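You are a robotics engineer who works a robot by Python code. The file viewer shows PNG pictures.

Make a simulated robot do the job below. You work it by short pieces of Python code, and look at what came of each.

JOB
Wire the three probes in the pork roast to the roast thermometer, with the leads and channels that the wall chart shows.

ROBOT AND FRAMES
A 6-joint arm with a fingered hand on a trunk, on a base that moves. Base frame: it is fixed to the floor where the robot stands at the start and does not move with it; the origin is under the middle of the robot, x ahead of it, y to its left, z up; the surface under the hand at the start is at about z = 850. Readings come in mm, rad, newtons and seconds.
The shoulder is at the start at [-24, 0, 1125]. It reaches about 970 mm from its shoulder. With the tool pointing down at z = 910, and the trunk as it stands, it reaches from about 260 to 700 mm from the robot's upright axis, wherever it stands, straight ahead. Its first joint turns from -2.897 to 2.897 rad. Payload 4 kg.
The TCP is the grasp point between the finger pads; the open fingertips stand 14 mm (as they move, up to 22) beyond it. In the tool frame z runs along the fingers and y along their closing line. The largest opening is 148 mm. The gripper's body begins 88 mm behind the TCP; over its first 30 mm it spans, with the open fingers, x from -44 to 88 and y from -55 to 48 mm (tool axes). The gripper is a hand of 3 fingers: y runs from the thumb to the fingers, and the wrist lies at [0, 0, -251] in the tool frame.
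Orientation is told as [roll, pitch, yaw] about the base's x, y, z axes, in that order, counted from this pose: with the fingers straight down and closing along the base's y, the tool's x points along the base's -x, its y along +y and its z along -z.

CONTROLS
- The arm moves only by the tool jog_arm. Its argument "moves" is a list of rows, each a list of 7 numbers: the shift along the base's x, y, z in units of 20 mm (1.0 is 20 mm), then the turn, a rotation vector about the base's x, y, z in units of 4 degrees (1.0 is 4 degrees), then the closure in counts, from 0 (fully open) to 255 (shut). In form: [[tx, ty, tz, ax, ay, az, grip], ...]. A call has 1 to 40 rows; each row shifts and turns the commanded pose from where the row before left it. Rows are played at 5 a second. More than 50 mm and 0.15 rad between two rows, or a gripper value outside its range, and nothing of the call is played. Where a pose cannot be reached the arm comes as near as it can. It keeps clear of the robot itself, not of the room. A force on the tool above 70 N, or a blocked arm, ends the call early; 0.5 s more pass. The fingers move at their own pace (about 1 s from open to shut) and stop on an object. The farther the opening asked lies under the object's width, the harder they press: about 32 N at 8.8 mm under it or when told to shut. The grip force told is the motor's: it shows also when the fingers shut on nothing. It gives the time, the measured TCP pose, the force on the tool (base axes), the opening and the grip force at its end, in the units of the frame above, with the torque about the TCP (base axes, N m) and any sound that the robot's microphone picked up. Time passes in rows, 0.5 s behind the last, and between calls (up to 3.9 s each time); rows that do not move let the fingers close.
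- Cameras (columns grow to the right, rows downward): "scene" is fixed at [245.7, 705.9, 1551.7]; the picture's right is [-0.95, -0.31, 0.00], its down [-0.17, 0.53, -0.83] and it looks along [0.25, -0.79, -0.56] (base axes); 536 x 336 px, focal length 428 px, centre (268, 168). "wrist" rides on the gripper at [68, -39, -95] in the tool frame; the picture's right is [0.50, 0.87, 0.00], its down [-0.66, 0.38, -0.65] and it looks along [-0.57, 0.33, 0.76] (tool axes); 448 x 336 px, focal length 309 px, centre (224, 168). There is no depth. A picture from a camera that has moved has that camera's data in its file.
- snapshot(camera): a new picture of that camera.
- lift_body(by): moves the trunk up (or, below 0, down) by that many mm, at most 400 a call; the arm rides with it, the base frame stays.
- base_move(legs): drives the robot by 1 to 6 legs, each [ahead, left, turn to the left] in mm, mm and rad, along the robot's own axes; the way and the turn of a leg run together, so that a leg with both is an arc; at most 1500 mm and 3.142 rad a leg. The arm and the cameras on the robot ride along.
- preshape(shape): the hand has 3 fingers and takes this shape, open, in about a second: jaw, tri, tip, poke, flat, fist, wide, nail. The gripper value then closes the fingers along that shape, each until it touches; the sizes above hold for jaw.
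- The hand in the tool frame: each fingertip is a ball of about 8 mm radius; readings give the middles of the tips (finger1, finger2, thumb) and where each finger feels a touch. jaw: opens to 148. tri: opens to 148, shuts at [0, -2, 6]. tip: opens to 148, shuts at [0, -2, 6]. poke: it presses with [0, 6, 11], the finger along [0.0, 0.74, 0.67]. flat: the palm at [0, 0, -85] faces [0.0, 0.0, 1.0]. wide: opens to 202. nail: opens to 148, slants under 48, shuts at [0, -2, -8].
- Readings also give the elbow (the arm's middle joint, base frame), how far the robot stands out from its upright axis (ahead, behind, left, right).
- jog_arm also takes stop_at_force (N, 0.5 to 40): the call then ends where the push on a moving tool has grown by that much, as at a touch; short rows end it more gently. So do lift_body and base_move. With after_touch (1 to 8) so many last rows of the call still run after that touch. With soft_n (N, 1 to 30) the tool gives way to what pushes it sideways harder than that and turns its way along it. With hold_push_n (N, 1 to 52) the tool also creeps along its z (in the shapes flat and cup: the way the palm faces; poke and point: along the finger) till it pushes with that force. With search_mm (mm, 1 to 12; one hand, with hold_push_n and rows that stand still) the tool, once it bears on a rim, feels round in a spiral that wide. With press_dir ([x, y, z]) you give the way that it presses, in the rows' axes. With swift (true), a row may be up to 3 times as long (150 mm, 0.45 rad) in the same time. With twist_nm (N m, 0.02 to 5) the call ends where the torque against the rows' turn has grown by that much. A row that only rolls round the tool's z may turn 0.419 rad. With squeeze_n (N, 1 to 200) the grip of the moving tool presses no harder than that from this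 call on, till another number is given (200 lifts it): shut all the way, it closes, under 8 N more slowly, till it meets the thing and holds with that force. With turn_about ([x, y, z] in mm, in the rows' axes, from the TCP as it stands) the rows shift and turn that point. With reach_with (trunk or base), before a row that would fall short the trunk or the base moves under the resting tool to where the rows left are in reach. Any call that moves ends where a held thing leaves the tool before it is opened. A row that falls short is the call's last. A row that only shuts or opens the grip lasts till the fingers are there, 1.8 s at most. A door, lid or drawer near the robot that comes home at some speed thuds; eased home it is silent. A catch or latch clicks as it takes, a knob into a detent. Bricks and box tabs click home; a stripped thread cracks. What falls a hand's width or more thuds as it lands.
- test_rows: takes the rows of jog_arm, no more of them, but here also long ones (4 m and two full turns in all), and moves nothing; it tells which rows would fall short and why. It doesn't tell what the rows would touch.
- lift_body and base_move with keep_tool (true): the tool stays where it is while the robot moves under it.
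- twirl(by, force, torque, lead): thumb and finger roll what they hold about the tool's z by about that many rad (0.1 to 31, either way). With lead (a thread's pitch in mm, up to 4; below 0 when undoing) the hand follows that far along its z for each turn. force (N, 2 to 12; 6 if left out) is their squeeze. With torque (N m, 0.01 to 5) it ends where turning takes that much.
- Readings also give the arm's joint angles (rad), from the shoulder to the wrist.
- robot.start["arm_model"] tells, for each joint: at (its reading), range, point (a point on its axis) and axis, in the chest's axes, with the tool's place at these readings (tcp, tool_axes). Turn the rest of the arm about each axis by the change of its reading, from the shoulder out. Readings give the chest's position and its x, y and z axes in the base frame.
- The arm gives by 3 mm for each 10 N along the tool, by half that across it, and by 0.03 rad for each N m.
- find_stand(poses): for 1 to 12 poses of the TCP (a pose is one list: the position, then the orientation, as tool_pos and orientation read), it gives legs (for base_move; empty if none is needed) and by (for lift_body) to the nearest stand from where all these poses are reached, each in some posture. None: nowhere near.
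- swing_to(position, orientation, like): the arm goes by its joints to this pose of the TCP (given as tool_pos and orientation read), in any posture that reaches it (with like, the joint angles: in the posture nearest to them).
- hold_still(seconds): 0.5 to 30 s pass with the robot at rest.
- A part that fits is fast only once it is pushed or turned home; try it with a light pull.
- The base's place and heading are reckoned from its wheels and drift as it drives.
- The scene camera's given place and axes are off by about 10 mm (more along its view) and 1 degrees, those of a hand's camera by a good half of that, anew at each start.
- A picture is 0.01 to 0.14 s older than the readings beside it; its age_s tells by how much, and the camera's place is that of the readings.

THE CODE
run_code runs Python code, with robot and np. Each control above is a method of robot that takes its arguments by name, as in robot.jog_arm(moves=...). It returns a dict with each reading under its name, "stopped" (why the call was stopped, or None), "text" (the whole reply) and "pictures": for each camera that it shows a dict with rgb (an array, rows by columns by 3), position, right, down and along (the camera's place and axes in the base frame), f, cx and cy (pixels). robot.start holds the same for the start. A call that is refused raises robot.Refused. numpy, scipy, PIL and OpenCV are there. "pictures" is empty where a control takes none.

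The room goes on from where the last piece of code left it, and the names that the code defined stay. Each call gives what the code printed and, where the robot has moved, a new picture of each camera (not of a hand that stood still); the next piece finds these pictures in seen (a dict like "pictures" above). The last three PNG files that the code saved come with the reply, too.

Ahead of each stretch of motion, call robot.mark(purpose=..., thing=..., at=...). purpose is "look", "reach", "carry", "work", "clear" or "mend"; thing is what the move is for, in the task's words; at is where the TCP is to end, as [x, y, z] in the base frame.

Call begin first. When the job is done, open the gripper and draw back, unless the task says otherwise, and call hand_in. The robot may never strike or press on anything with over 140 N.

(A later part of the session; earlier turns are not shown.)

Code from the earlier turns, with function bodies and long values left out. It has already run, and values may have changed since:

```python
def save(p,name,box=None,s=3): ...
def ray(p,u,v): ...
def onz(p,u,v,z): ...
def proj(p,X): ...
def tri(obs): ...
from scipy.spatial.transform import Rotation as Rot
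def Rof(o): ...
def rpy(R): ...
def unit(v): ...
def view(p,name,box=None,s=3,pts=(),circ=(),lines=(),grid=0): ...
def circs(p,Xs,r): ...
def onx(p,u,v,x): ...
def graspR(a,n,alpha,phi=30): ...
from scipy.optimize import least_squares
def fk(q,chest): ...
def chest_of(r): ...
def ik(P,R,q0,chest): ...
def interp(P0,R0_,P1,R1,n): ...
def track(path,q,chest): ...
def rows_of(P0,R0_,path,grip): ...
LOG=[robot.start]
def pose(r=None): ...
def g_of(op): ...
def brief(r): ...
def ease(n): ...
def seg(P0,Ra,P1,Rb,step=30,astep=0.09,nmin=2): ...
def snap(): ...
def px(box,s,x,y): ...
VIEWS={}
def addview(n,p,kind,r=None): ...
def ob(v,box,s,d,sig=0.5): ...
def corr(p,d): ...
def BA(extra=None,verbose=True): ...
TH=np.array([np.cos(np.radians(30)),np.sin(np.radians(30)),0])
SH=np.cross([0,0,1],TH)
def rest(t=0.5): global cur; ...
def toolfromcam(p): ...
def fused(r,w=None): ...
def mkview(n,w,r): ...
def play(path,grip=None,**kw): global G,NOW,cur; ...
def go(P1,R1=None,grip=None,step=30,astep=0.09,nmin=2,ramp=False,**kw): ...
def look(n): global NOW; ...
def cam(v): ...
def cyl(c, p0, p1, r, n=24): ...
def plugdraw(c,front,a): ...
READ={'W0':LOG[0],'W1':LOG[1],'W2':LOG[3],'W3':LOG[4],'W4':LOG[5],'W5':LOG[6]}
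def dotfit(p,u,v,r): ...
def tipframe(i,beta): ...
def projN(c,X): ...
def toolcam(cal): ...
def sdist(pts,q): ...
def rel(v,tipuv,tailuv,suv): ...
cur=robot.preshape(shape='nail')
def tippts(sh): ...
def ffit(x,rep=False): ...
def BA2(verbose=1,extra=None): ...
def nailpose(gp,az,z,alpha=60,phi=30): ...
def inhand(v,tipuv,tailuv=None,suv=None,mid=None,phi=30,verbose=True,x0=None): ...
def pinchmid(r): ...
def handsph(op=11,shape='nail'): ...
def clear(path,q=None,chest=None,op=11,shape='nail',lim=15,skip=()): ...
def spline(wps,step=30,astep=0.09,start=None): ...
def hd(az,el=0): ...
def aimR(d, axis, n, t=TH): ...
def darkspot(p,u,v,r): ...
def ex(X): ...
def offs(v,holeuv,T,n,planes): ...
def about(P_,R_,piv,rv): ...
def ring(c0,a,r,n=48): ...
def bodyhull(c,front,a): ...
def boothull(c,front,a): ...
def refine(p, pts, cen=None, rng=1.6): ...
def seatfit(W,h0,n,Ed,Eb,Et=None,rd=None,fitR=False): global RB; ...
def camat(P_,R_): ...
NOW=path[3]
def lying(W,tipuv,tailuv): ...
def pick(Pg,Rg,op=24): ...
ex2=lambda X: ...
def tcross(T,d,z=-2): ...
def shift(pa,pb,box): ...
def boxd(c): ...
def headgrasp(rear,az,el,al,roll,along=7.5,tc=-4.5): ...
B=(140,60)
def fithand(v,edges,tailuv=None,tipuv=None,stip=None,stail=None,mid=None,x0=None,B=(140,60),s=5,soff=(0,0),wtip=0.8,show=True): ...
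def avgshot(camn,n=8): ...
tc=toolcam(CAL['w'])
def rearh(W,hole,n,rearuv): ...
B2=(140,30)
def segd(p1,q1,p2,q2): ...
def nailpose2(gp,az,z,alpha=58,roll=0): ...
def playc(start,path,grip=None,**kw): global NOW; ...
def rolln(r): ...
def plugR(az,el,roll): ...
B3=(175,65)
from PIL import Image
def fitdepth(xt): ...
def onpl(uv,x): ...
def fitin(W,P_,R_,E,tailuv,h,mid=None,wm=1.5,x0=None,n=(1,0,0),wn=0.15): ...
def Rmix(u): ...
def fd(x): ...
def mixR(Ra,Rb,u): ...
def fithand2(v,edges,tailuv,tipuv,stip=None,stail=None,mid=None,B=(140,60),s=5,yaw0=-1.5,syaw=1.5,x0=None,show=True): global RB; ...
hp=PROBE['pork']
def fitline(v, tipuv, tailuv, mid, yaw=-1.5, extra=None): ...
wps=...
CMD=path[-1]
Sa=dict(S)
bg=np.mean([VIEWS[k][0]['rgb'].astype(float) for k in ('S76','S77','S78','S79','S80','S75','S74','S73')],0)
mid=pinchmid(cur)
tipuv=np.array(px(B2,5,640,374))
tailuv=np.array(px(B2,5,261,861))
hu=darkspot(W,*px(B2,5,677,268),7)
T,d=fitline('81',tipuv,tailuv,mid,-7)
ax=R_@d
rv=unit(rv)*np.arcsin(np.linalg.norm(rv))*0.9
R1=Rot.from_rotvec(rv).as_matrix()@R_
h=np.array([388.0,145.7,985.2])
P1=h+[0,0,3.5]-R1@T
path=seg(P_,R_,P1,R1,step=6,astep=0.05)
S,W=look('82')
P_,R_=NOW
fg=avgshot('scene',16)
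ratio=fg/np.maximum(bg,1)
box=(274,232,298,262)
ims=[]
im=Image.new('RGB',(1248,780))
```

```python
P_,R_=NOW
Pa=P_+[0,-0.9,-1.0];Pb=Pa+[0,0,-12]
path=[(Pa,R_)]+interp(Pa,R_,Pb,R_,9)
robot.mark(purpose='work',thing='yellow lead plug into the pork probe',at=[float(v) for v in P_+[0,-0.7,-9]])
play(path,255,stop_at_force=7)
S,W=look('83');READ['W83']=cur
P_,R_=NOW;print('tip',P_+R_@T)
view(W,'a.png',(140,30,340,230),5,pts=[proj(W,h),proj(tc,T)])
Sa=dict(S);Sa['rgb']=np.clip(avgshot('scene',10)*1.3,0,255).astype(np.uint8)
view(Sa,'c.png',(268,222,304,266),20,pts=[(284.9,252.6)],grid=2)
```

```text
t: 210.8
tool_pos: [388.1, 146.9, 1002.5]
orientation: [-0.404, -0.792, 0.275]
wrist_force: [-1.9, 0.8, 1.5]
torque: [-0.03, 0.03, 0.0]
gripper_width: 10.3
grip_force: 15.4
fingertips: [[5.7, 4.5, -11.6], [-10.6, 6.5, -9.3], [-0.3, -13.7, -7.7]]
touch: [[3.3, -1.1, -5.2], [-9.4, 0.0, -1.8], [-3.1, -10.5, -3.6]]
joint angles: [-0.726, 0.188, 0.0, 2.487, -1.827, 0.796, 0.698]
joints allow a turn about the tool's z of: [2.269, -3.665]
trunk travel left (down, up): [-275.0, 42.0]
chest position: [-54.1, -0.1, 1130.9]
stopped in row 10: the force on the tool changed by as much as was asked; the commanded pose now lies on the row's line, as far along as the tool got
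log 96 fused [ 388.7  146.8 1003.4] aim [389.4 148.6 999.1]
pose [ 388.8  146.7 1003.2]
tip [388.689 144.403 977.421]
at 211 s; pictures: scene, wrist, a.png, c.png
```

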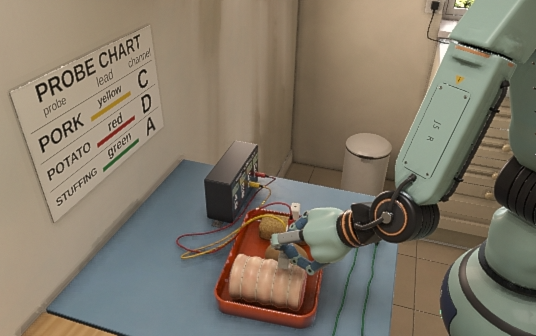

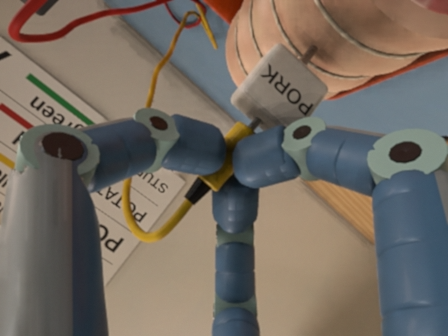

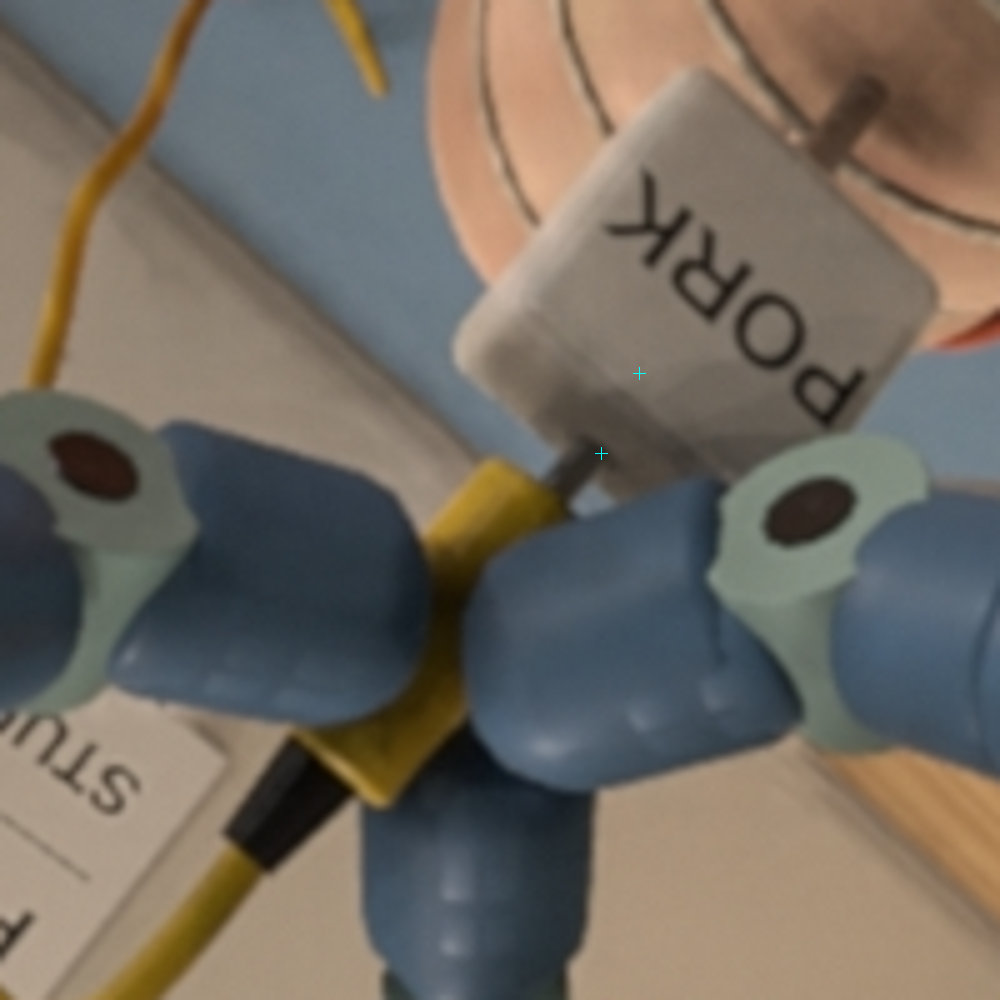

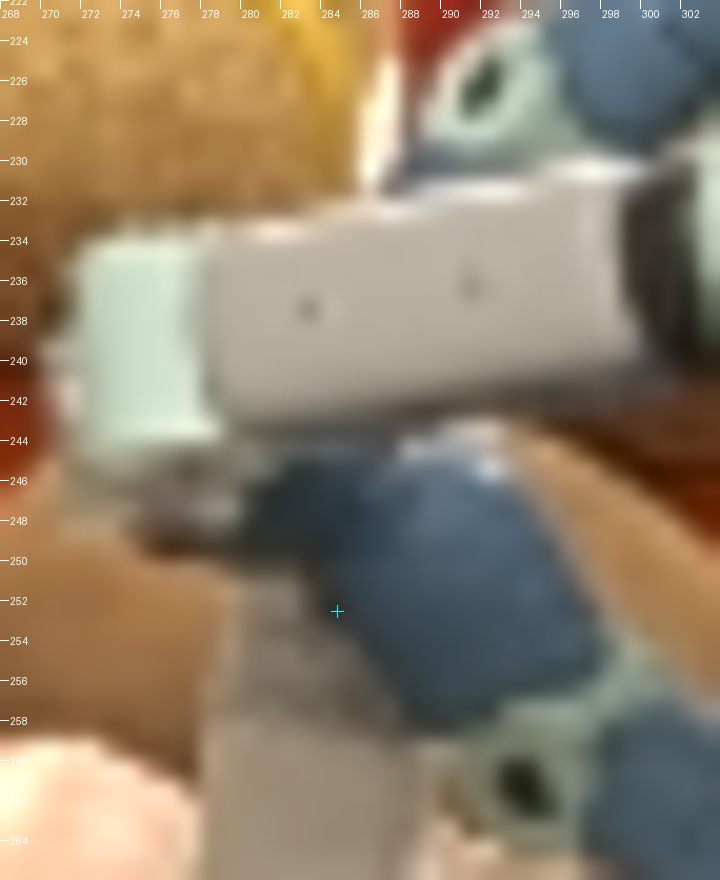

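```python
P_,R_=NOW
R1=graspR([0,0,-1],hd(156),19)
P1=np.array([388.3,145.4,1023.8])
P0=P_+[-0.4,0.4,0.6]
path=[(P0,R_)]+seg(P0,R_,P1,R1,step=8,astep=0.09)
clear(path,op=22,lim=15)
robot.mark(purpose='work',thing='yellow lead plug into the pork probe',at=[float(v) for v in P1])
play(path,g_of(22))
S,W=look('84');READ['W84']=cur
view(W,'a.png',(140,60,340,230),5,pts=[proj(W,h)],lines=[[proj(W,h),proj(W,h+[0,0,45])]])
Sa=dict(S);Sa['rgb']=np.clip(avgshot('scene',10)*1.3,0,255).astype(np.uint8)
view(Sa,'c.png',(268,222,304,266),20,pts=[(284.9,252.6)],grid=2,lines=[[proj(S,hp),proj(S,hp+[0,0,45])]])
```

```text
clearance {'p_pork': (2.7, 'f0k0', 0)}
ik err 0.0 max dq [0.03 0.03 0.   0.05 0.23 0.07 0.26] q end [-0.51  0.1   0.    2.17 -0.57  0.63 -0.73] min|q6| 0.56 q5 -1.83 -0.57
t: 213.7
tool_pos: [388.1, 146.1, 1023.0]
orientation: [-0.172, -0.285, 0.131]
wrist_force: [0.6, -0.1, -0.2]
torque: [-0.02, -0.01, -0.01]
gripper_width: 22.7
grip_force: 0.1
fingertips: [[16.5, 9.7, -7.4], [-16.7, 9.4, -7.9], [-0.5, -19.2, -8.2]]
joint angles: [-0.517, 0.094, 0.0, 2.166, -0.574, 0.639, -0.726]
joints allow a turn about the tool's z of: [3.665, -2.269]
trunk travel left (down, up): [-275.0, 42.0]
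chest position: [-53.7, -0.1, 1130.9]
log 97 fused [ 388.2  146.3 1024.2] aim [ 388.3  145.4 1023.8]
pose [ 388.2  146.2 1023.5]
at 214 s; pictures: scene, wrist, a.png, c.png
```

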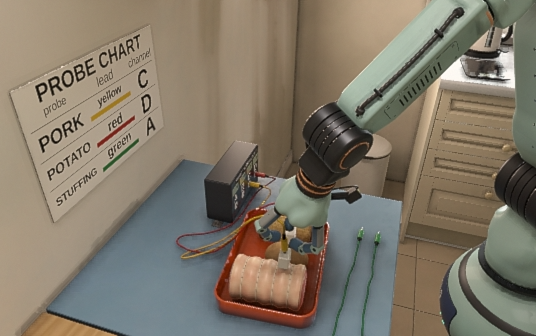

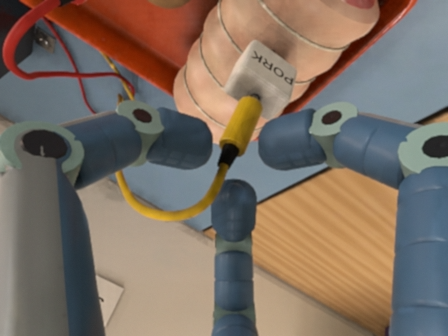

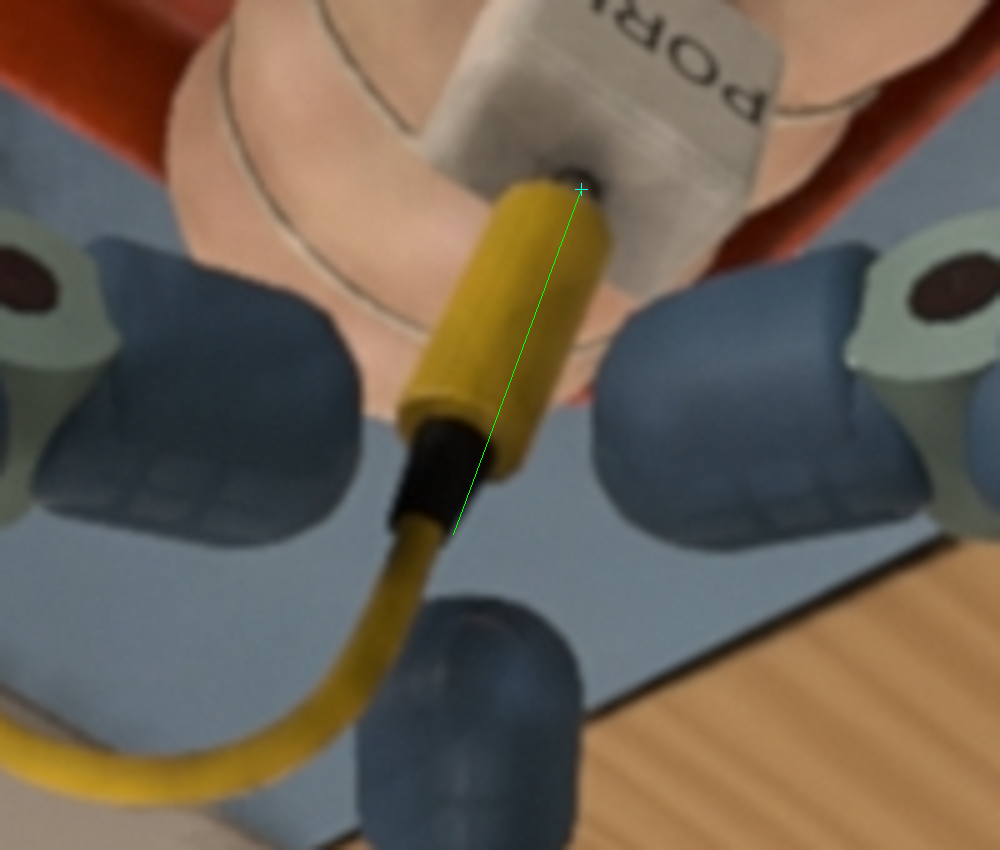

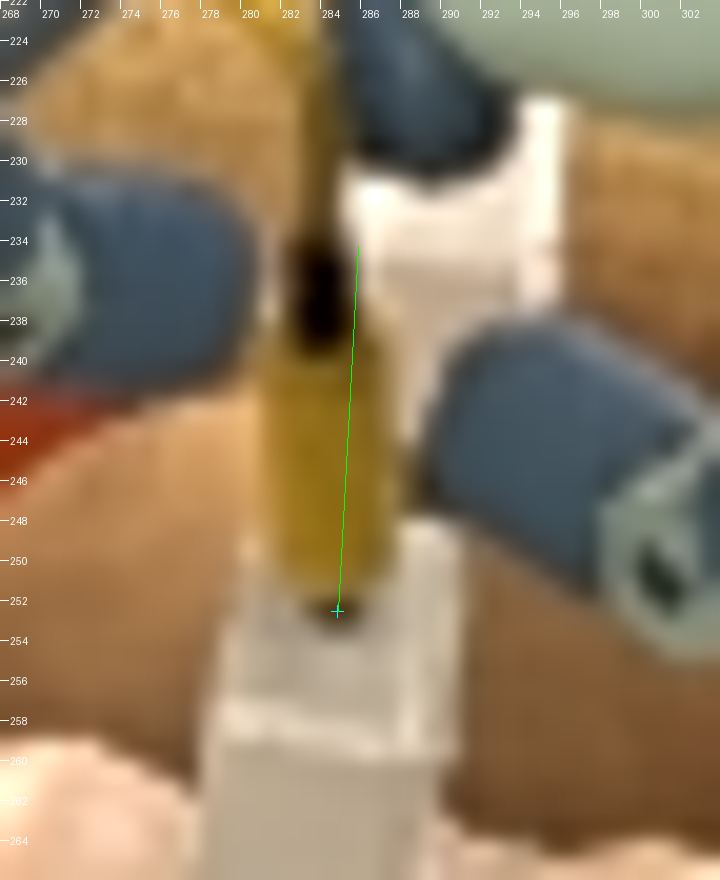

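```python
P_,R_=NOW
P1=P_+[0.4,-0.9,0.4]
robot.mark(purpose='work',thing='yellow lead plug into the pork probe',at=[float(v) for v in P1])
play([(P1,R_)]*4,[g_of(16),g_of(10),255,255],squeeze_n=12)
S,W=look('85');READ['W85']=cur
view(W,'a.png',(140,60,340,230),5,pts=[proj(W,h)],lines=[[proj(W,h),proj(W,h+[0,0,45])]])
Sa=dict(S);Sa['rgb']=np.clip(avgshot('scene',6)*1.3,0,255).astype(np.uint8)
view(Sa,'c.png',(268,222,304,266),20,pts=[(284.9,252.6)],grid=2,lines=[[proj(S,hp),proj(S,hp+[0,0,45])]])
```

```text
t: 215.8
tool_pos: [387.5, 145.0, 1023.2]
orientation: [-0.171, -0.287, 0.132]
wrist_force: [-2.7, 0.8, 0.0]
mean force: [-0.63, 0.47, 0.83]
torque: [-0.02, 0.01, -0.02]
gripper_width: 2.5
grip_force: 6.5
fingertips: [[5.2, 2.3, -7.9], [-9.0, 5.1, -7.2], [0.0, -10.0, -8.6]]
touch: [[0.0, 0.2, -2.5], [-4.2, 1.1, -4.0], [-1.5, -4.1, -4.8]]
joint angles: [-0.513, 0.093, 0.0, 2.169, -0.574, 0.635, -0.73]
joints allow a turn about the tool's z of: [3.665, -2.269]
trunk travel left (down, up): [-275.0, 42.0]
chest position: [-54.0, -0.1, 1130.9]
log 98 fused [ 387.8  145.  1024.1] aim [ 388.6  145.3 1023.9]
pose [ 387.6  145.3 1023.5]
at 216 s; pictures: scene, wrist, a.png, c.png
```

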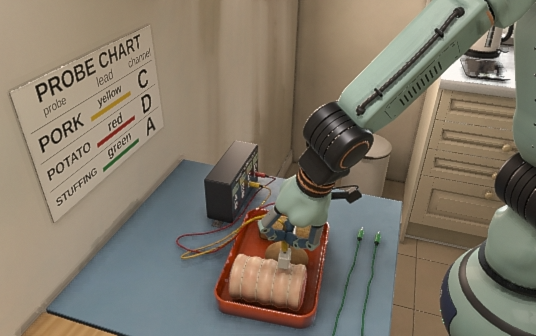

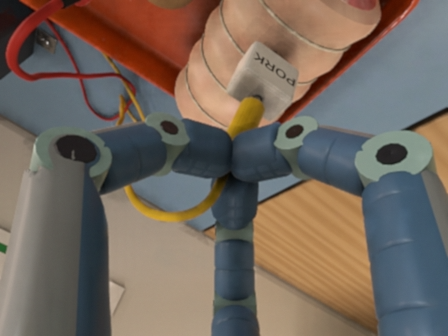

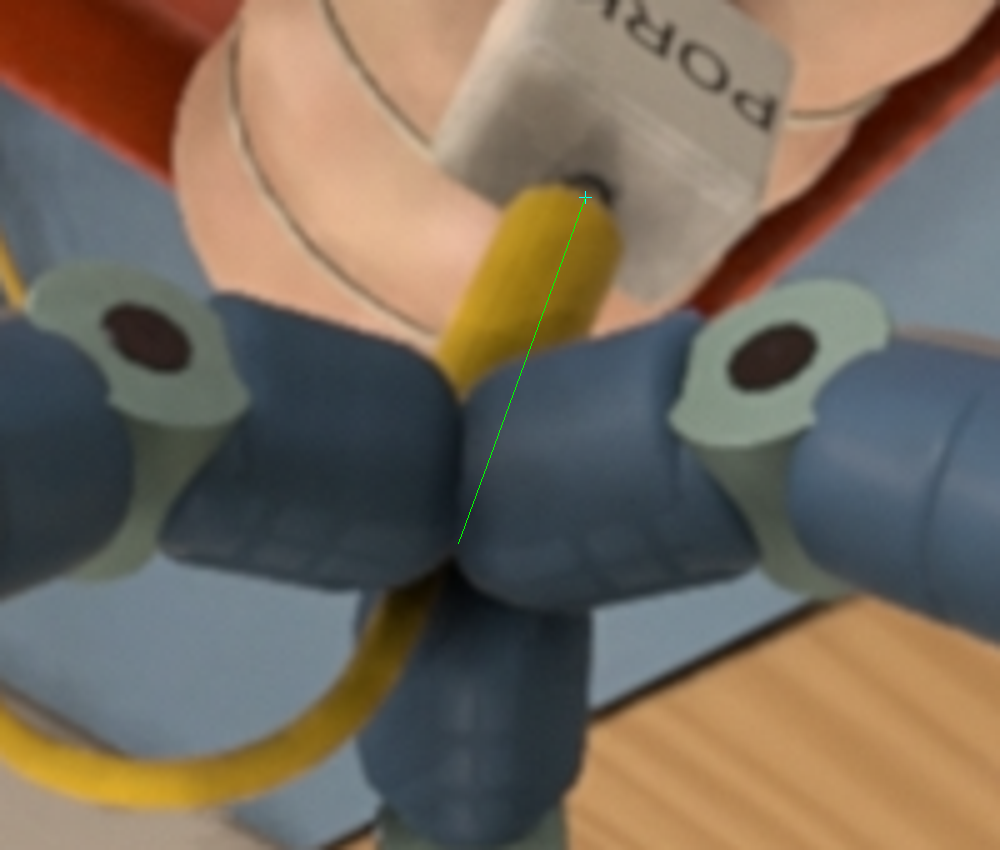

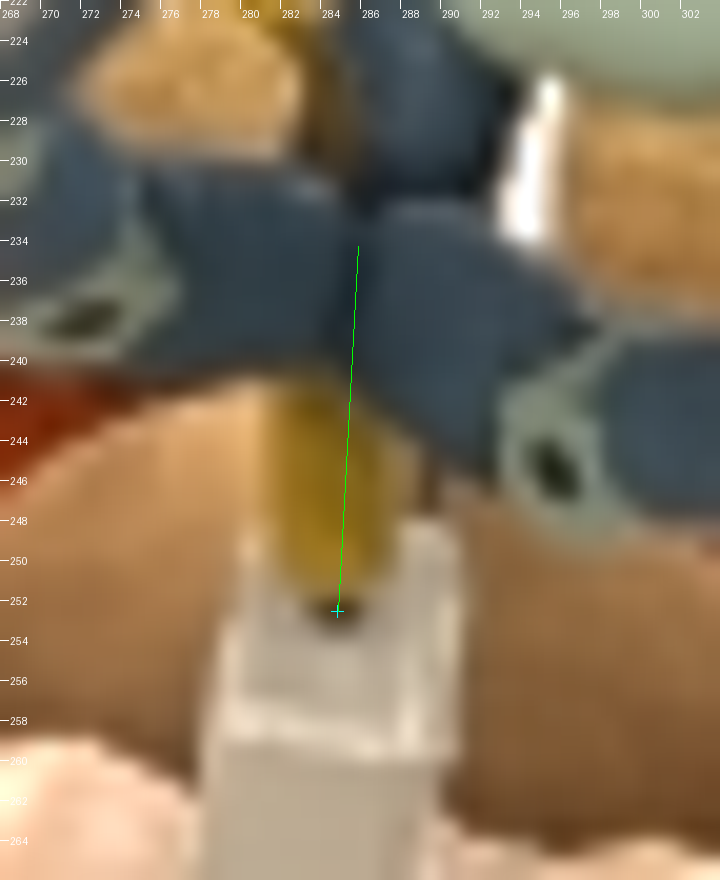

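```python
P_,R_=NOW
Pa=P_+[-2.6,0.8,-3];Pb=P_+[-2.6,0.8,-20]
path=interp(P_,R_,Pa,R_,3)+interp(Pa,R_,Pb,R_,13)
robot.mark(purpose='work',thing='yellow lead plug into the pork probe',at=[float(v) for v in P_+[-2,0.8,-9]])
play(path,255,stop_at_force=26,squeeze_n=22)
S,W=look('86');READ['W86']=cur
view(W,'a.png',(140,60,340,230),5,pts=[proj(W,h)],lines=[[proj(W,h),proj(W,h+[0,0,45])]])
Sa=dict(S);Sa['rgb']=np.clip(avgshot('scene',6)*1.3,0,255).astype(np.uint8)
view(Sa,'c.png',(268,222,304,266),20,pts=[(284.9,252.6)],grid=2,lines=[[proj(S,hp),proj(S,hp+[0,0,45])]])
```

```text
t: 219.8
tool_pos: [386.6, 145.7, 1014.5]
orientation: [-0.172, -0.292, 0.13]
wrist_force: [-2.6, 0.1, 2.6]
torque: [0.0, -0.01, 0.03]
gripper_width: 2.7
grip_force: 22.3
fingertips: [[4.2, 2.1, -10.5], [-9.7, 4.9, -9.0], [0.0, -10.0, -8.6]]
touch: [[-1.0, -1.6, -4.0], [-6.1, 0.2, -2.8], [-3.5, -4.3, -2.3]]
joint angles: [-0.518, 0.108, 0.0, 2.182, -0.602, 0.614, -0.693]
joints allow a turn about the tool's z of: [3.665, -2.269]
trunk travel left (down, up): [-275.0, 42.0]
chest position: [-53.3, 0.1, 1129.3]
heard: snap
stopped in row 16: the force on the tool changed by as much as was asked; the commanded pose now lies on the row's line, as far along as the tool got
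log 99 fused [ 387.   146.1 1014.6] aim [ 385.   146.1 1003.5]
pose [ 386.8  146.4 1014.8]
at 220 s; pictures: scene, wrist, a.png, c.png
```

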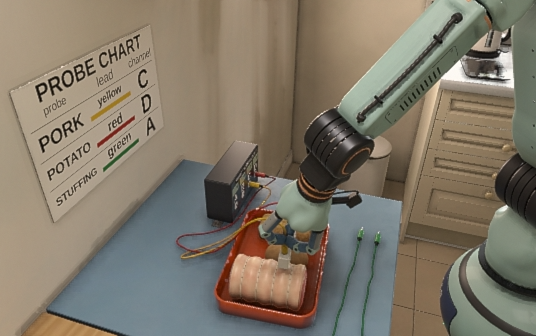

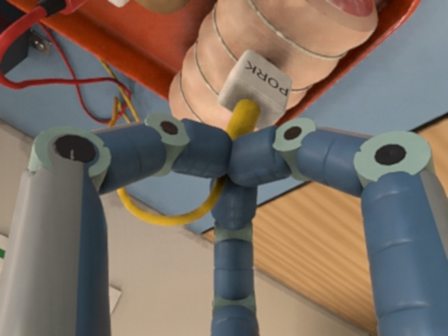

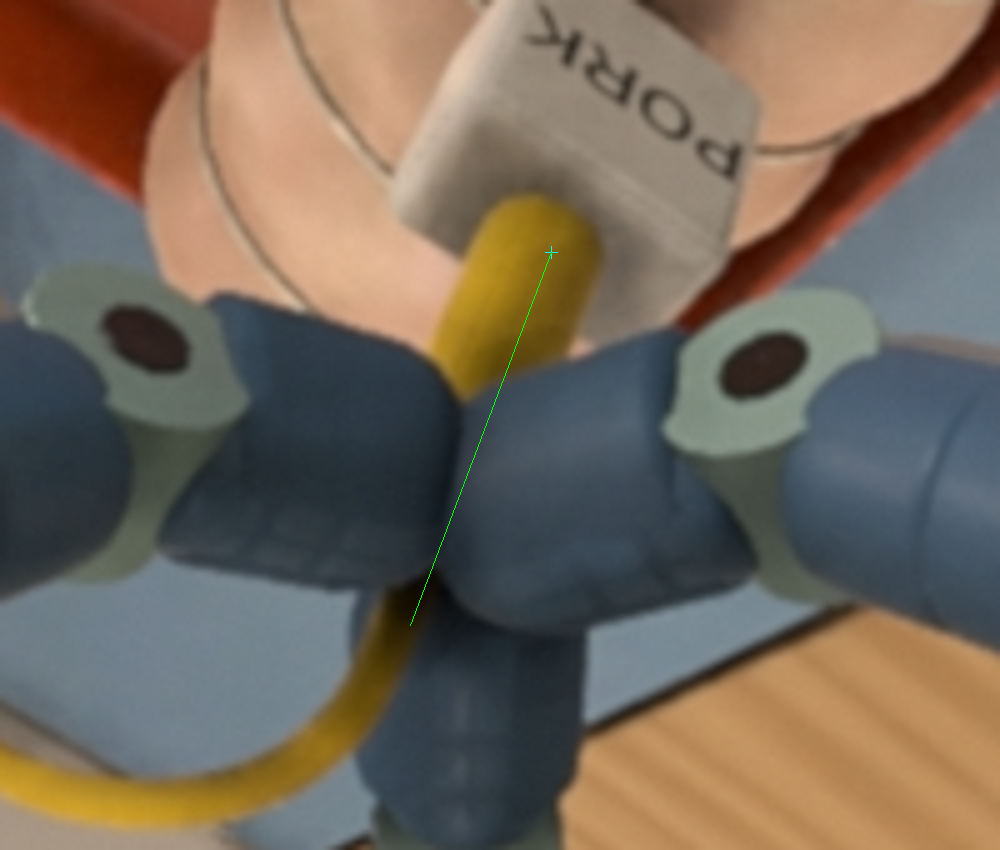

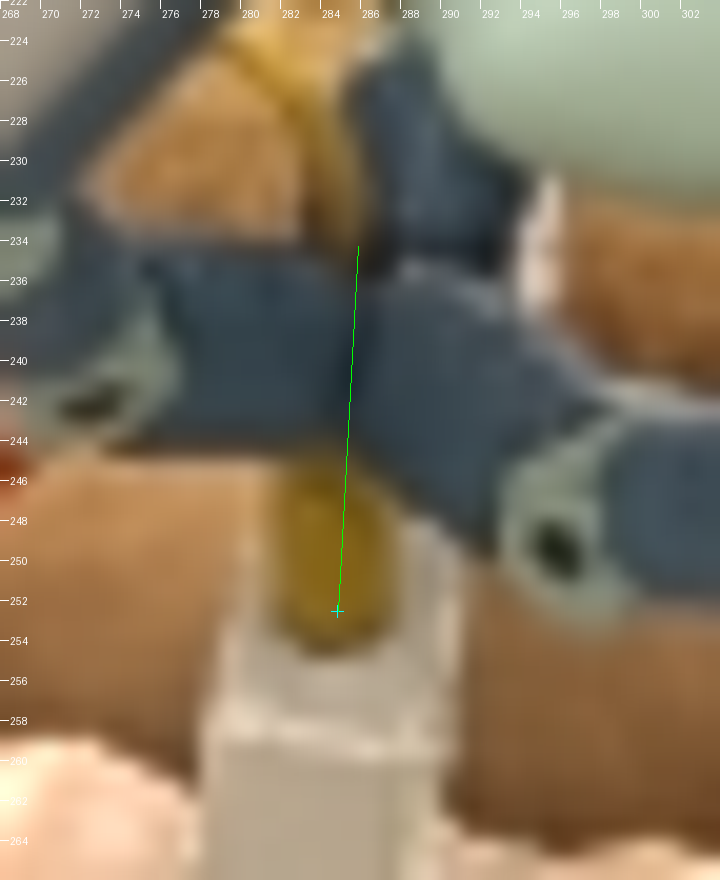

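```python
P_,R_=NOW
path=interp(P_,R_,P_+[-0.5,0,8],R_,5)
robot.mark(purpose='work',thing='yellow lead plug in the pork probe (light pull)',at=[float(v) for v in P_+[0,0,4]])
play(path,255,stop_at_force=6.5,squeeze_n=20)
S,W=look('87');READ['W87']=cur
view(W,'a.png',(140,60,340,230),5)
Sa=dict(S);Sa['rgb']=np.clip(avgshot('scene',12)*1.3,0,255).astype(np.uint8)
view(Sa,'c.png',(345,218,395,263),20,grid=5);view(Sa,'b.png',(160,130,420,336),4,grid=20)
```

```text
t: 221.3
tool_pos: [386.6, 146.0, 1019.4]
orientation: [-0.173, -0.286, 0.13]
wrist_force: [-1.7, 0.6, -0.6]
torque: [0.0, 0.03, 0.0]
gripper_width: 0.1
grip_force: 14.1
fingertips: [[4.0, 2.9, -8.5], [-9.6, 5.5, -6.7], [0.0, -8.9, -7.4]]
touch: [[-0.8, -0.2, -2.4], [-4.9, 0.8, -0.7], [-3.1, -4.5, -1.7]]
joint angles: [-0.517, 0.098, 0.0, 2.178, -0.588, 0.625, -0.709]
joints allow a turn about the tool's z of: [3.665, -2.269]
trunk travel left (down, up): [-275.0, 42.0]
chest position: [-54.4, 1.0, 1128.5]
log 100 fused [ 386.3  146.4 1018.9] aim [ 386.3  146.4 1022.8]
pose [ 386.4  146.5 1019. ]
at 221 s; pictures: scene, wrist, a.png, c.png, b.png
```

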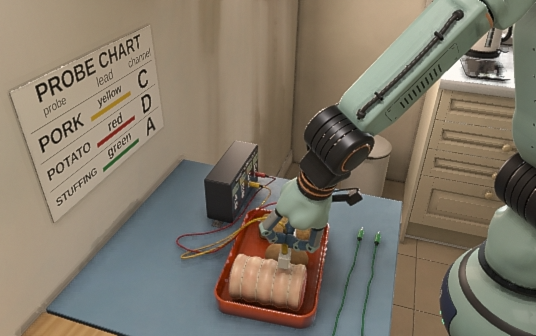

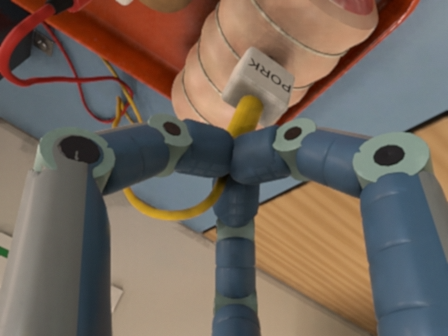

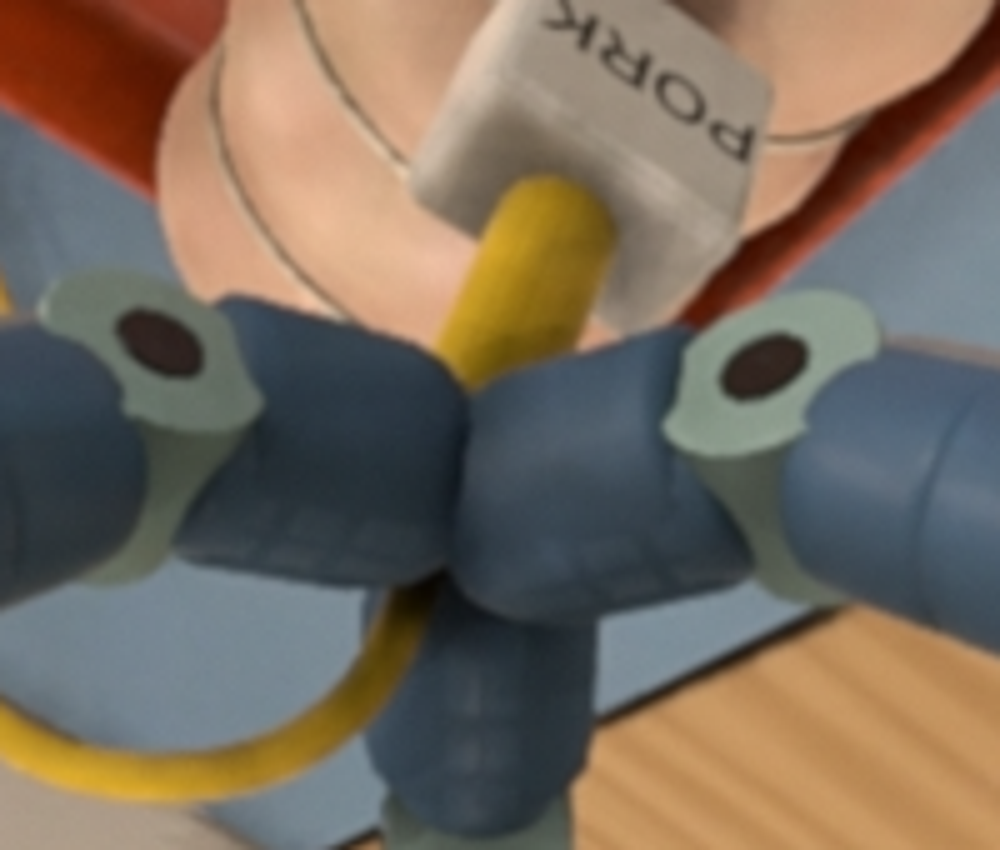

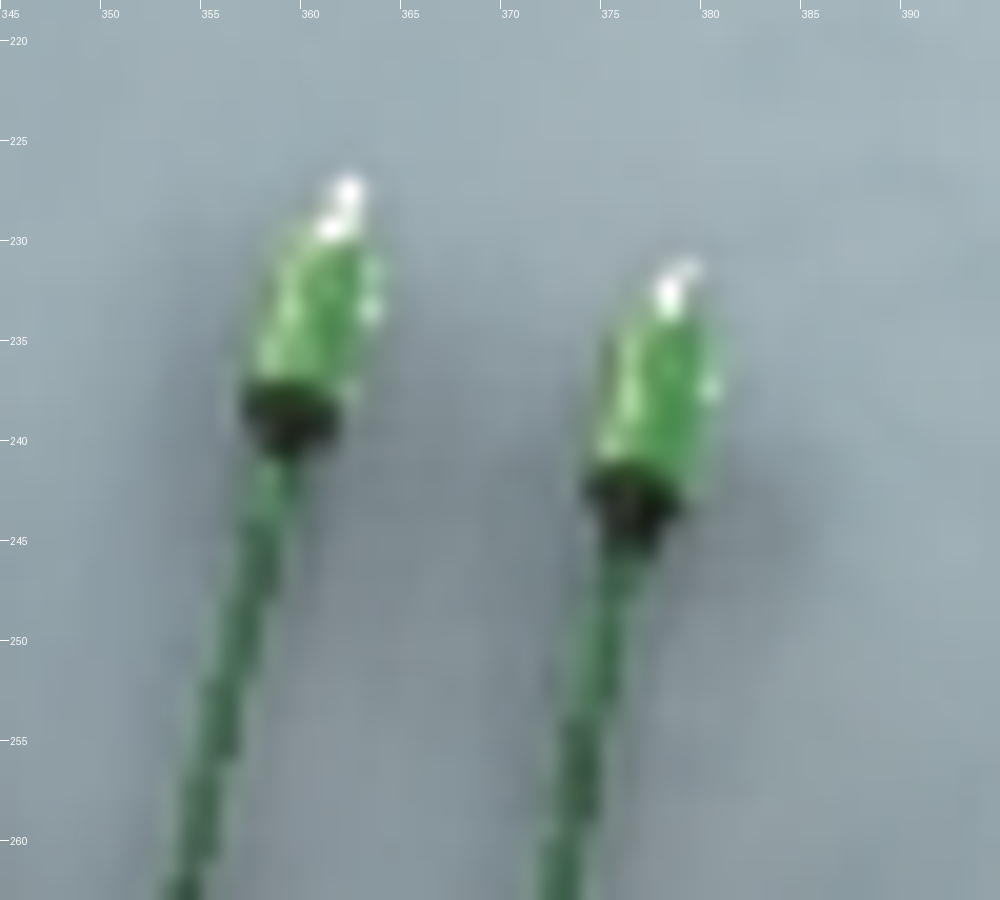

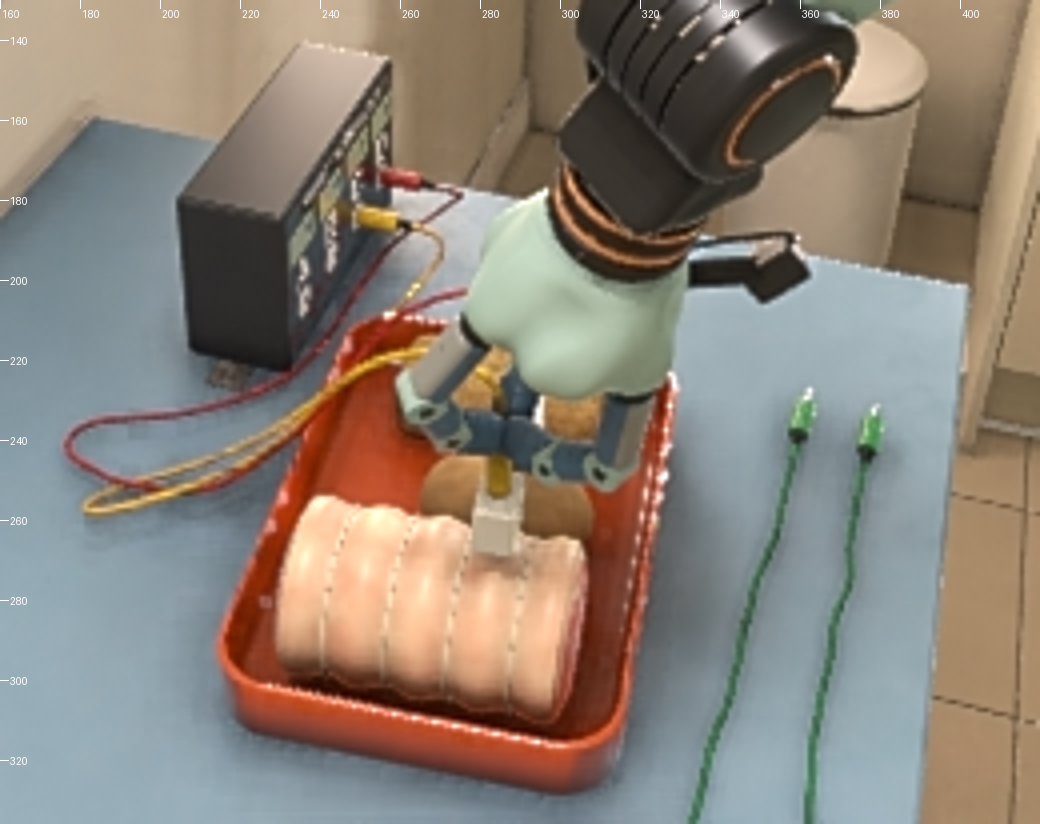

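```python
g1=lying(S,(362.6,226.9),(359.2,240.9));g2=lying(S,(379.7,231.0),(376.3,245.8))
for k in VIEWS:
    if k[0]=='W':
        c=cam(k);X=np.array([528,-70,885.]);r=X-c['position']
        if r@c['along']>0:
            uv=proj(c,X)
            if 0<uv[0]<448 and 0<uv[1]<336: print(k,VIEWS[k][2].round(0),uv.round(0),np.linalg.norm(r).round(0))
print([k for k in VIEWS if k[0]=='S'])
S0=cam('S76');S0=dict(S0);S0['rgb']=np.clip(np.mean([VIEWS[k][0]['rgb'].astype(float) for k in ('S52','S53','S54','S55','S56','S57','S58')],0)*1.2,0,255).astype(np.uint8)
view(S0,'a.png',(215,180,335,260),9,grid=10)
```

```text
tail [265.1 -75.9 855.5] az -90.8 len 52.7
tail [225.  -73.5 855.5] az -92.2 len 54.8
W15 [487. -76. 949.] [234. 115.] 201.0
W43 [401.  54. 990.] [172.   3.] 310.0
W44 [402.  54. 972.] [161.  10.] 301.0
W45 [400.  55. 970.] [160.  12.] 302.0
W46 [398.  56. 969.] [75. 80.] 299.0
W47 [401.  54. 996.] [85. 70.] 310.0
W48 [401.  52. 999.] [88. 70.] 312.0
W49 [402.  53. 990.] [82. 73.] 306.0
W50 [401.  53. 994.] [85. 72.] 309.0
W51 [402.  53. 998.] [87. 69.] 311.0
['S0', 'S1', 'S2', 'S3', 'S4', 'S5', 'S6', 'S7', 'S8', 'S9', 'S10', 'S11', 'S12', 'S13', 'S14', 'S15', 'S16', 'S17', 'S18', 'S19', 'S20', 'S21', 'S22', 'S23', 'S24', 'S25', 'S26', 'S27', 'S28', 'S29', 'S30', 'S31', 'S32', 'S33', 'S34', 'S35', 'S36', 'S37', 'S38', 'S39', 'S40', 'S41', 'S42', 'S43', 'S44', 'S45', 'S46', 'S47', 'S48', 'S49', 'S50', 'S51', 'S52', 'S53', 'S54', 'S55', 'S56', 'S57', 'S58', 'S59', 'S60', 'S61', 'S62', 'S63', 'S64', 'S65', 'S66', 'S67', 'S68', 'S69', 'S70', 'S71', 'S72', 'S73', 'S74', 'S75', 'S76', 'S77', 'S78', 'S79', 'S80', 'S81', 'S82', 'S83', 'S84', 'S85', 'S86', 'S87']
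at 221 s; pictures: a.png
```

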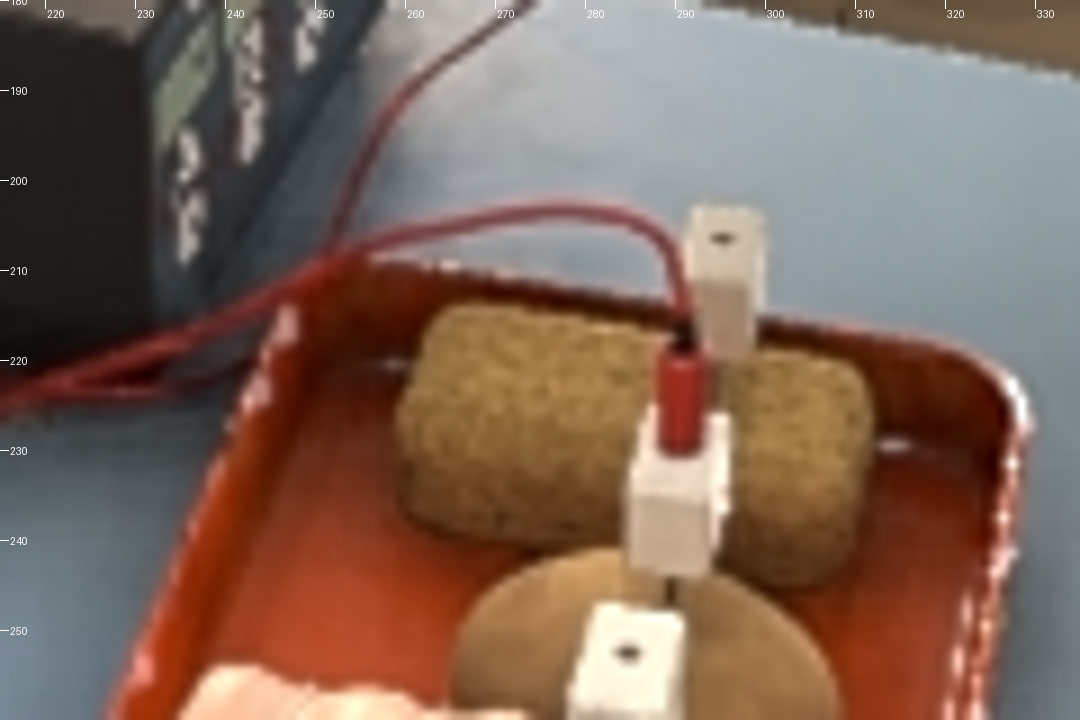

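```python
def rrect(x0,x1,y0,y1,r,z,n=10):
    pts=[]
    for (cx_,cy_,a0) in ((x1-r,y0+r,-90),(x1-r,y1-r,0),(x0+r,y1-r,90),(x0+r,y0+r,180)):
        for a in np.radians(np.linspace(a0,a0+90,n)): pts.append([cx_+r*np.cos(a),cy_+r*np.sin(a),z])
    pts=np.array(pts+[pts[0]]);out=[]
    for p,q in zip(pts[:-1],pts[1:]):
        m=max(1,int(np.linalg.norm(q-p)/4));out+=[p+(q-p)*k/m for k in range(m)]
    return np.array(out+[pts[0]])
def pl(c,pts): return [proj(c,p) for p in pts if (p-c['position'])@c['along']>30]
rim=rrect(316,536,-82,216,35,885)
c=cam('W15');view(c,'a.png',(0,0,448,336),2.6,lines=[pl(c,rim)],grid=20)
c=dict(cam('W47'));c['rgb']=np.clip(255*(c['rgb']/255.)**0.7,0,255).astype(np.uint8);view(c,'b.png',(0,0,240,180),4.5,lines=[pl(c,rim)],grid=20)
view(S0,'c.png',(205,180,345,336),6.5,grid=10,lines=[pl(S0,rim)])
```

```text
at 221 s; pictures: a.png, b.png, c.png
```

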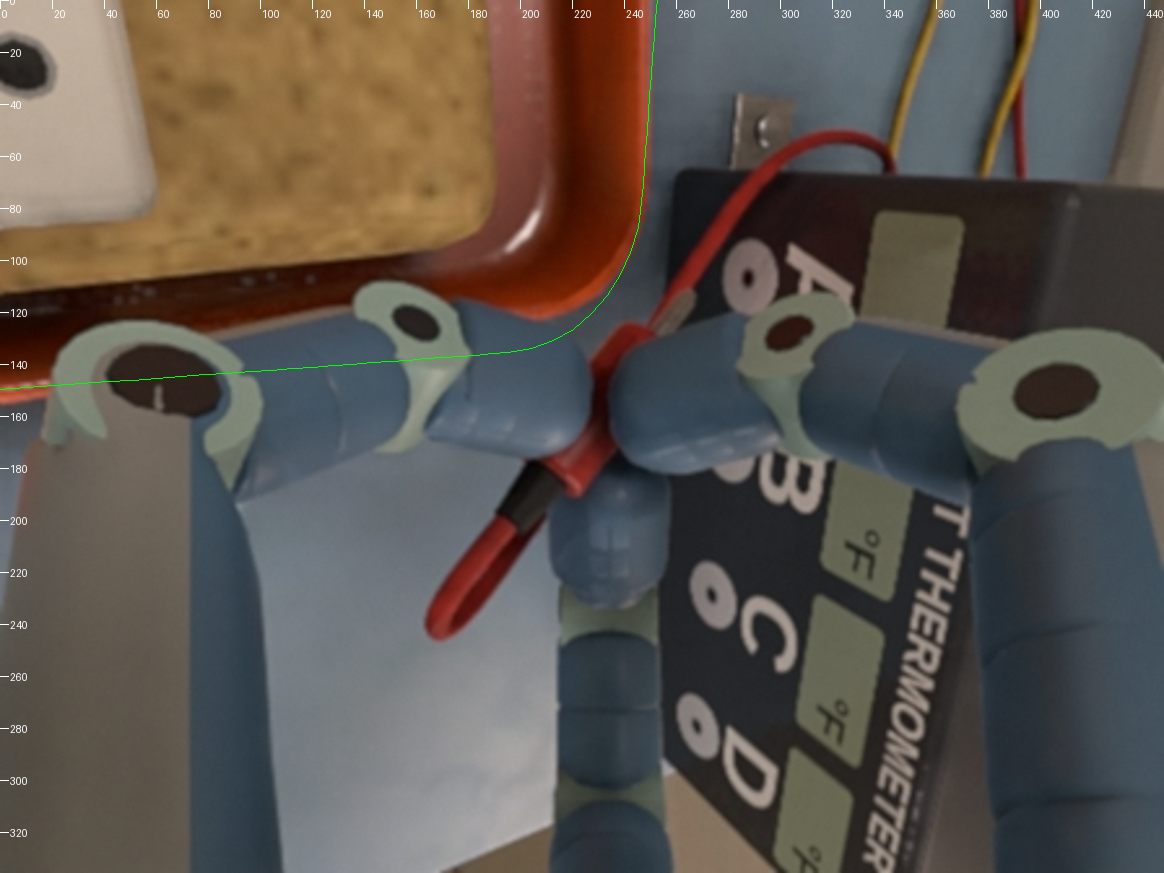

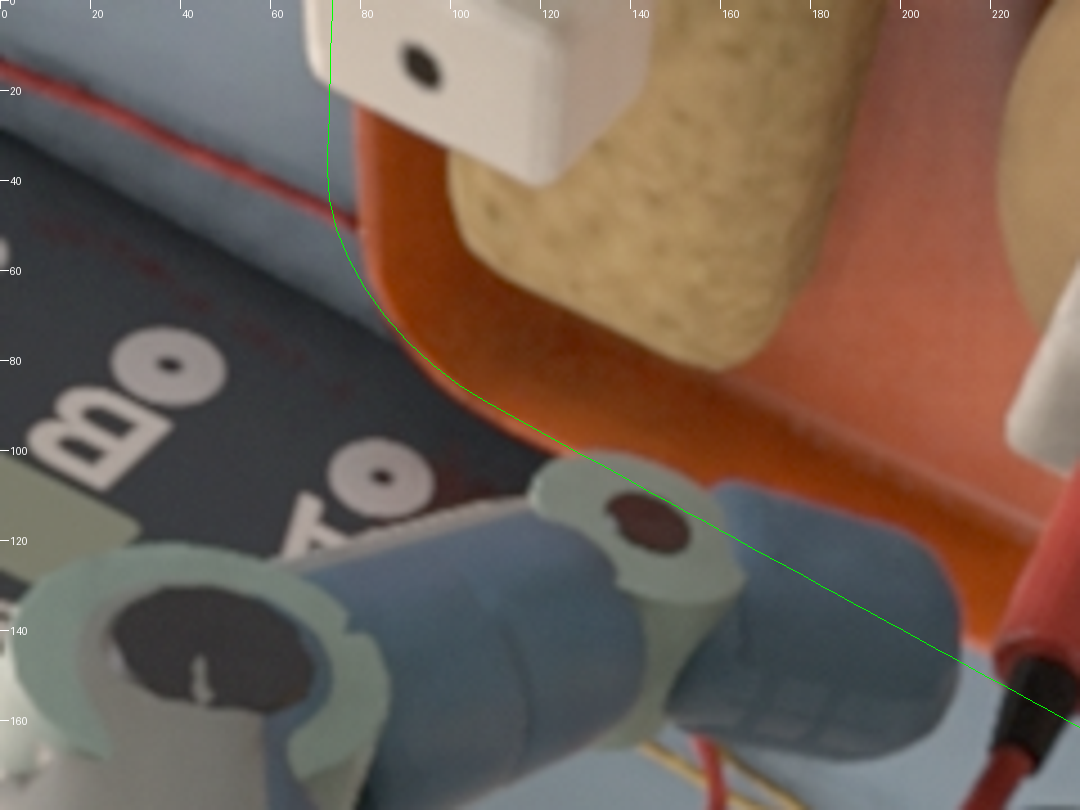

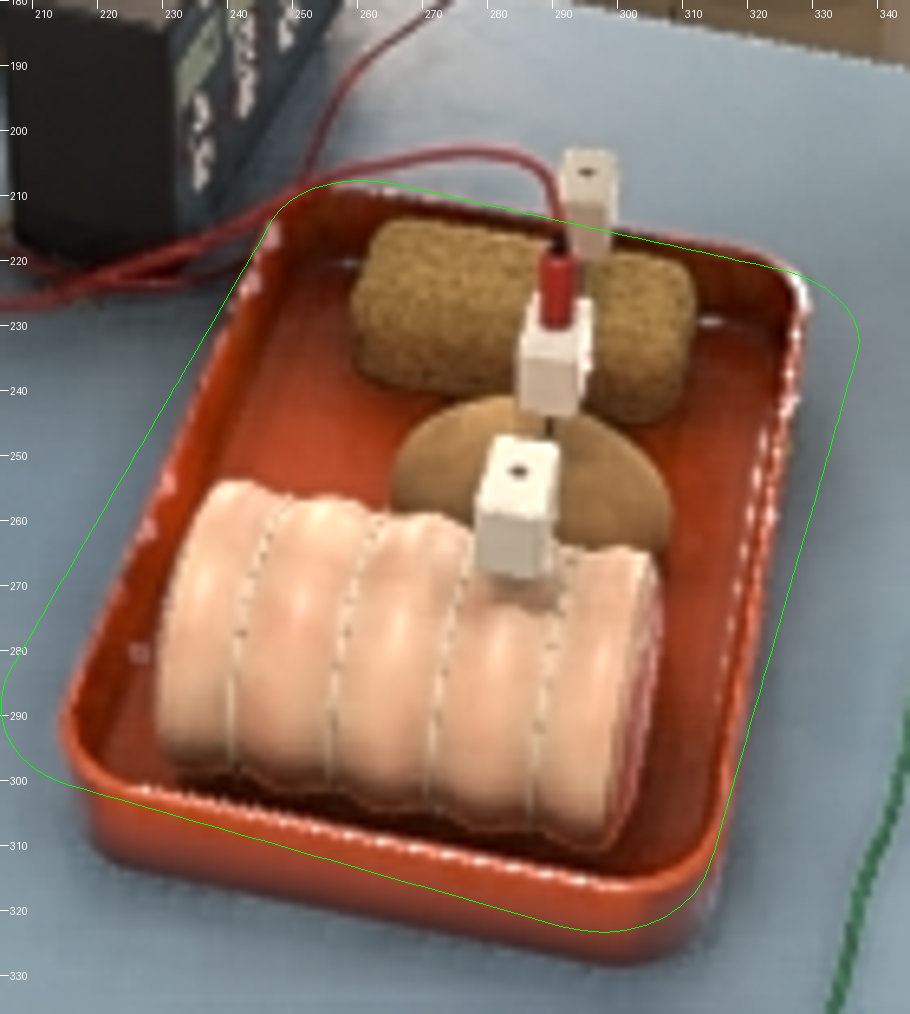

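```python
obsT=[(cam('W15'),[px((0,0),2.6,*p) for p in [(652,10),(650,100),(646,200),(637,250),(620,280),(590,305),(555,320),(30,398)]]),
      (cam('W47'),[px((0,0),4.5,*p) for p in [(356,110),(357,200),(365,270),(385,320),(420,365),(470,403),(560,455),(975,650)]]),
      (S0,[px((205,180),6.5,*p) for p in [(380,183),(720,237),(770,248),(803,275),(811,305),(795,400),(760,590),(650,895),(600,893),(400,848),(130,797),(75,765),(61,720),(100,625),(160,480),(240,285),(270,225)]])]
def traysd(x,P2):
    c,s=np.cos(x[2]),np.sin(x[2]);q=(P2-x[:2])@np.array([[c,-s],[s,c]]);q=np.abs(q)-(x[3:5]-x[5])
    return np.linalg.norm(np.maximum(q,0),axis=-1)+np.minimum(q.max(-1),0)-x[5]
def f(x): return np.concatenate([traysd(x,np.array([onz(c,*p,x[6])[:2] for p in pts]))/(0.7 if c is not S0 else 1.5) for c,pts in obsT])
s_=least_squares(f,[426,65,0.05,100,140,30,885]);TR=s_.x;print(TR.round(2),np.degrees(TR[2]),s_.fun.round(1))
for y in (-80,-75,-70,-65.6,-60,-55,-45,-30,0):
    xs=np.arange(480,560,0.5);sd=traysd(TR,np.c_[xs,np.full(len(xs),y)]);print(y,xs[sd<0].max() if (sd<0).any() else None)
for y in (-70,-50,-30,0):
    xs=np.arange(280,400,0.5);sd=traysd(TR,np.c_[xs,np.full(len(xs),y)]);print('near side',y,xs[sd<0].min() if (sd<0).any() else None)
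# stuffing end
c=cam('W15')
for z in (885,895,905): print(z,[onz(c,*px((0,0),2.6,*p),z).round(0) for p in [(492,30),(495,190),(465,243),(300,268)]])
c=cam('W47')
for z in (885,895,905): print(z,[onz(c,*px((0,0),4.5,*p),z).round(0) for p in [(447,170),(480,260),(720,372)]])
print(tri([(cam('W15'),*px((0,0),2.6,748,277)),(cam('W47'),*px((0,0),4.5,381,477)),(S0,*px((215,180),9,190,240))]))
```

```text
[424.62  65.01   0.09  99.92 145.78  27.78 888.98] 5.3395697983253125 [ 0.5 -0.  -1.2  0.6  1.2  0.6  1.  -0.2 -1.6 -0.5 -1.1 -0.6 -0.6 -1.6
  1.3  0.6  1.5  1.4  1.3  0.3  0.1 -0.  -0.8  0.   0.6 -0.5  0.2 -0.4
 -0.1 -0.3  0.   0.7 -0.4]
-80 None
-75 493.0
-70 521.0
-65.6 526.5
-60 531.0
-55 533.5
-45 535.0
-30 533.5
0 531.0
near side -70 338.5
near side -50 335.5
near side -30 333.5
near side 0 330.5
885 [array([495., -15., 885.]), array([497., -46., 885.]), array([490., -57., 885.]), array([455., -62., 885.])]
895 [array([491., -16., 895.]), array([492., -45., 895.]), array([485., -56., 895.]), array([453., -61., 895.])]
905 [array([486., -18., 905.]), array([487., -45., 905.]), array([481., -55., 905.]), array([450., -59., 905.])]
885 [array([486., -61., 885.]), array([501., -53., 885.]), array([496.,  -5., 885.])]
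895 [array([477., -56., 895.]), array([491., -48., 895.]), array([486.,  -4., 895.])]
905 [array([468., -51., 905.]), array([481., -44., 905.]), array([476.,  -2., 905.])]
(array([571.946, -65.276, 886.352]), [array([-0.4, -0.3]), array([ 1.6, -0.9]), array([-0.2, -0.8])])
at 221 s; pictures: none, as the robot has not moved
```

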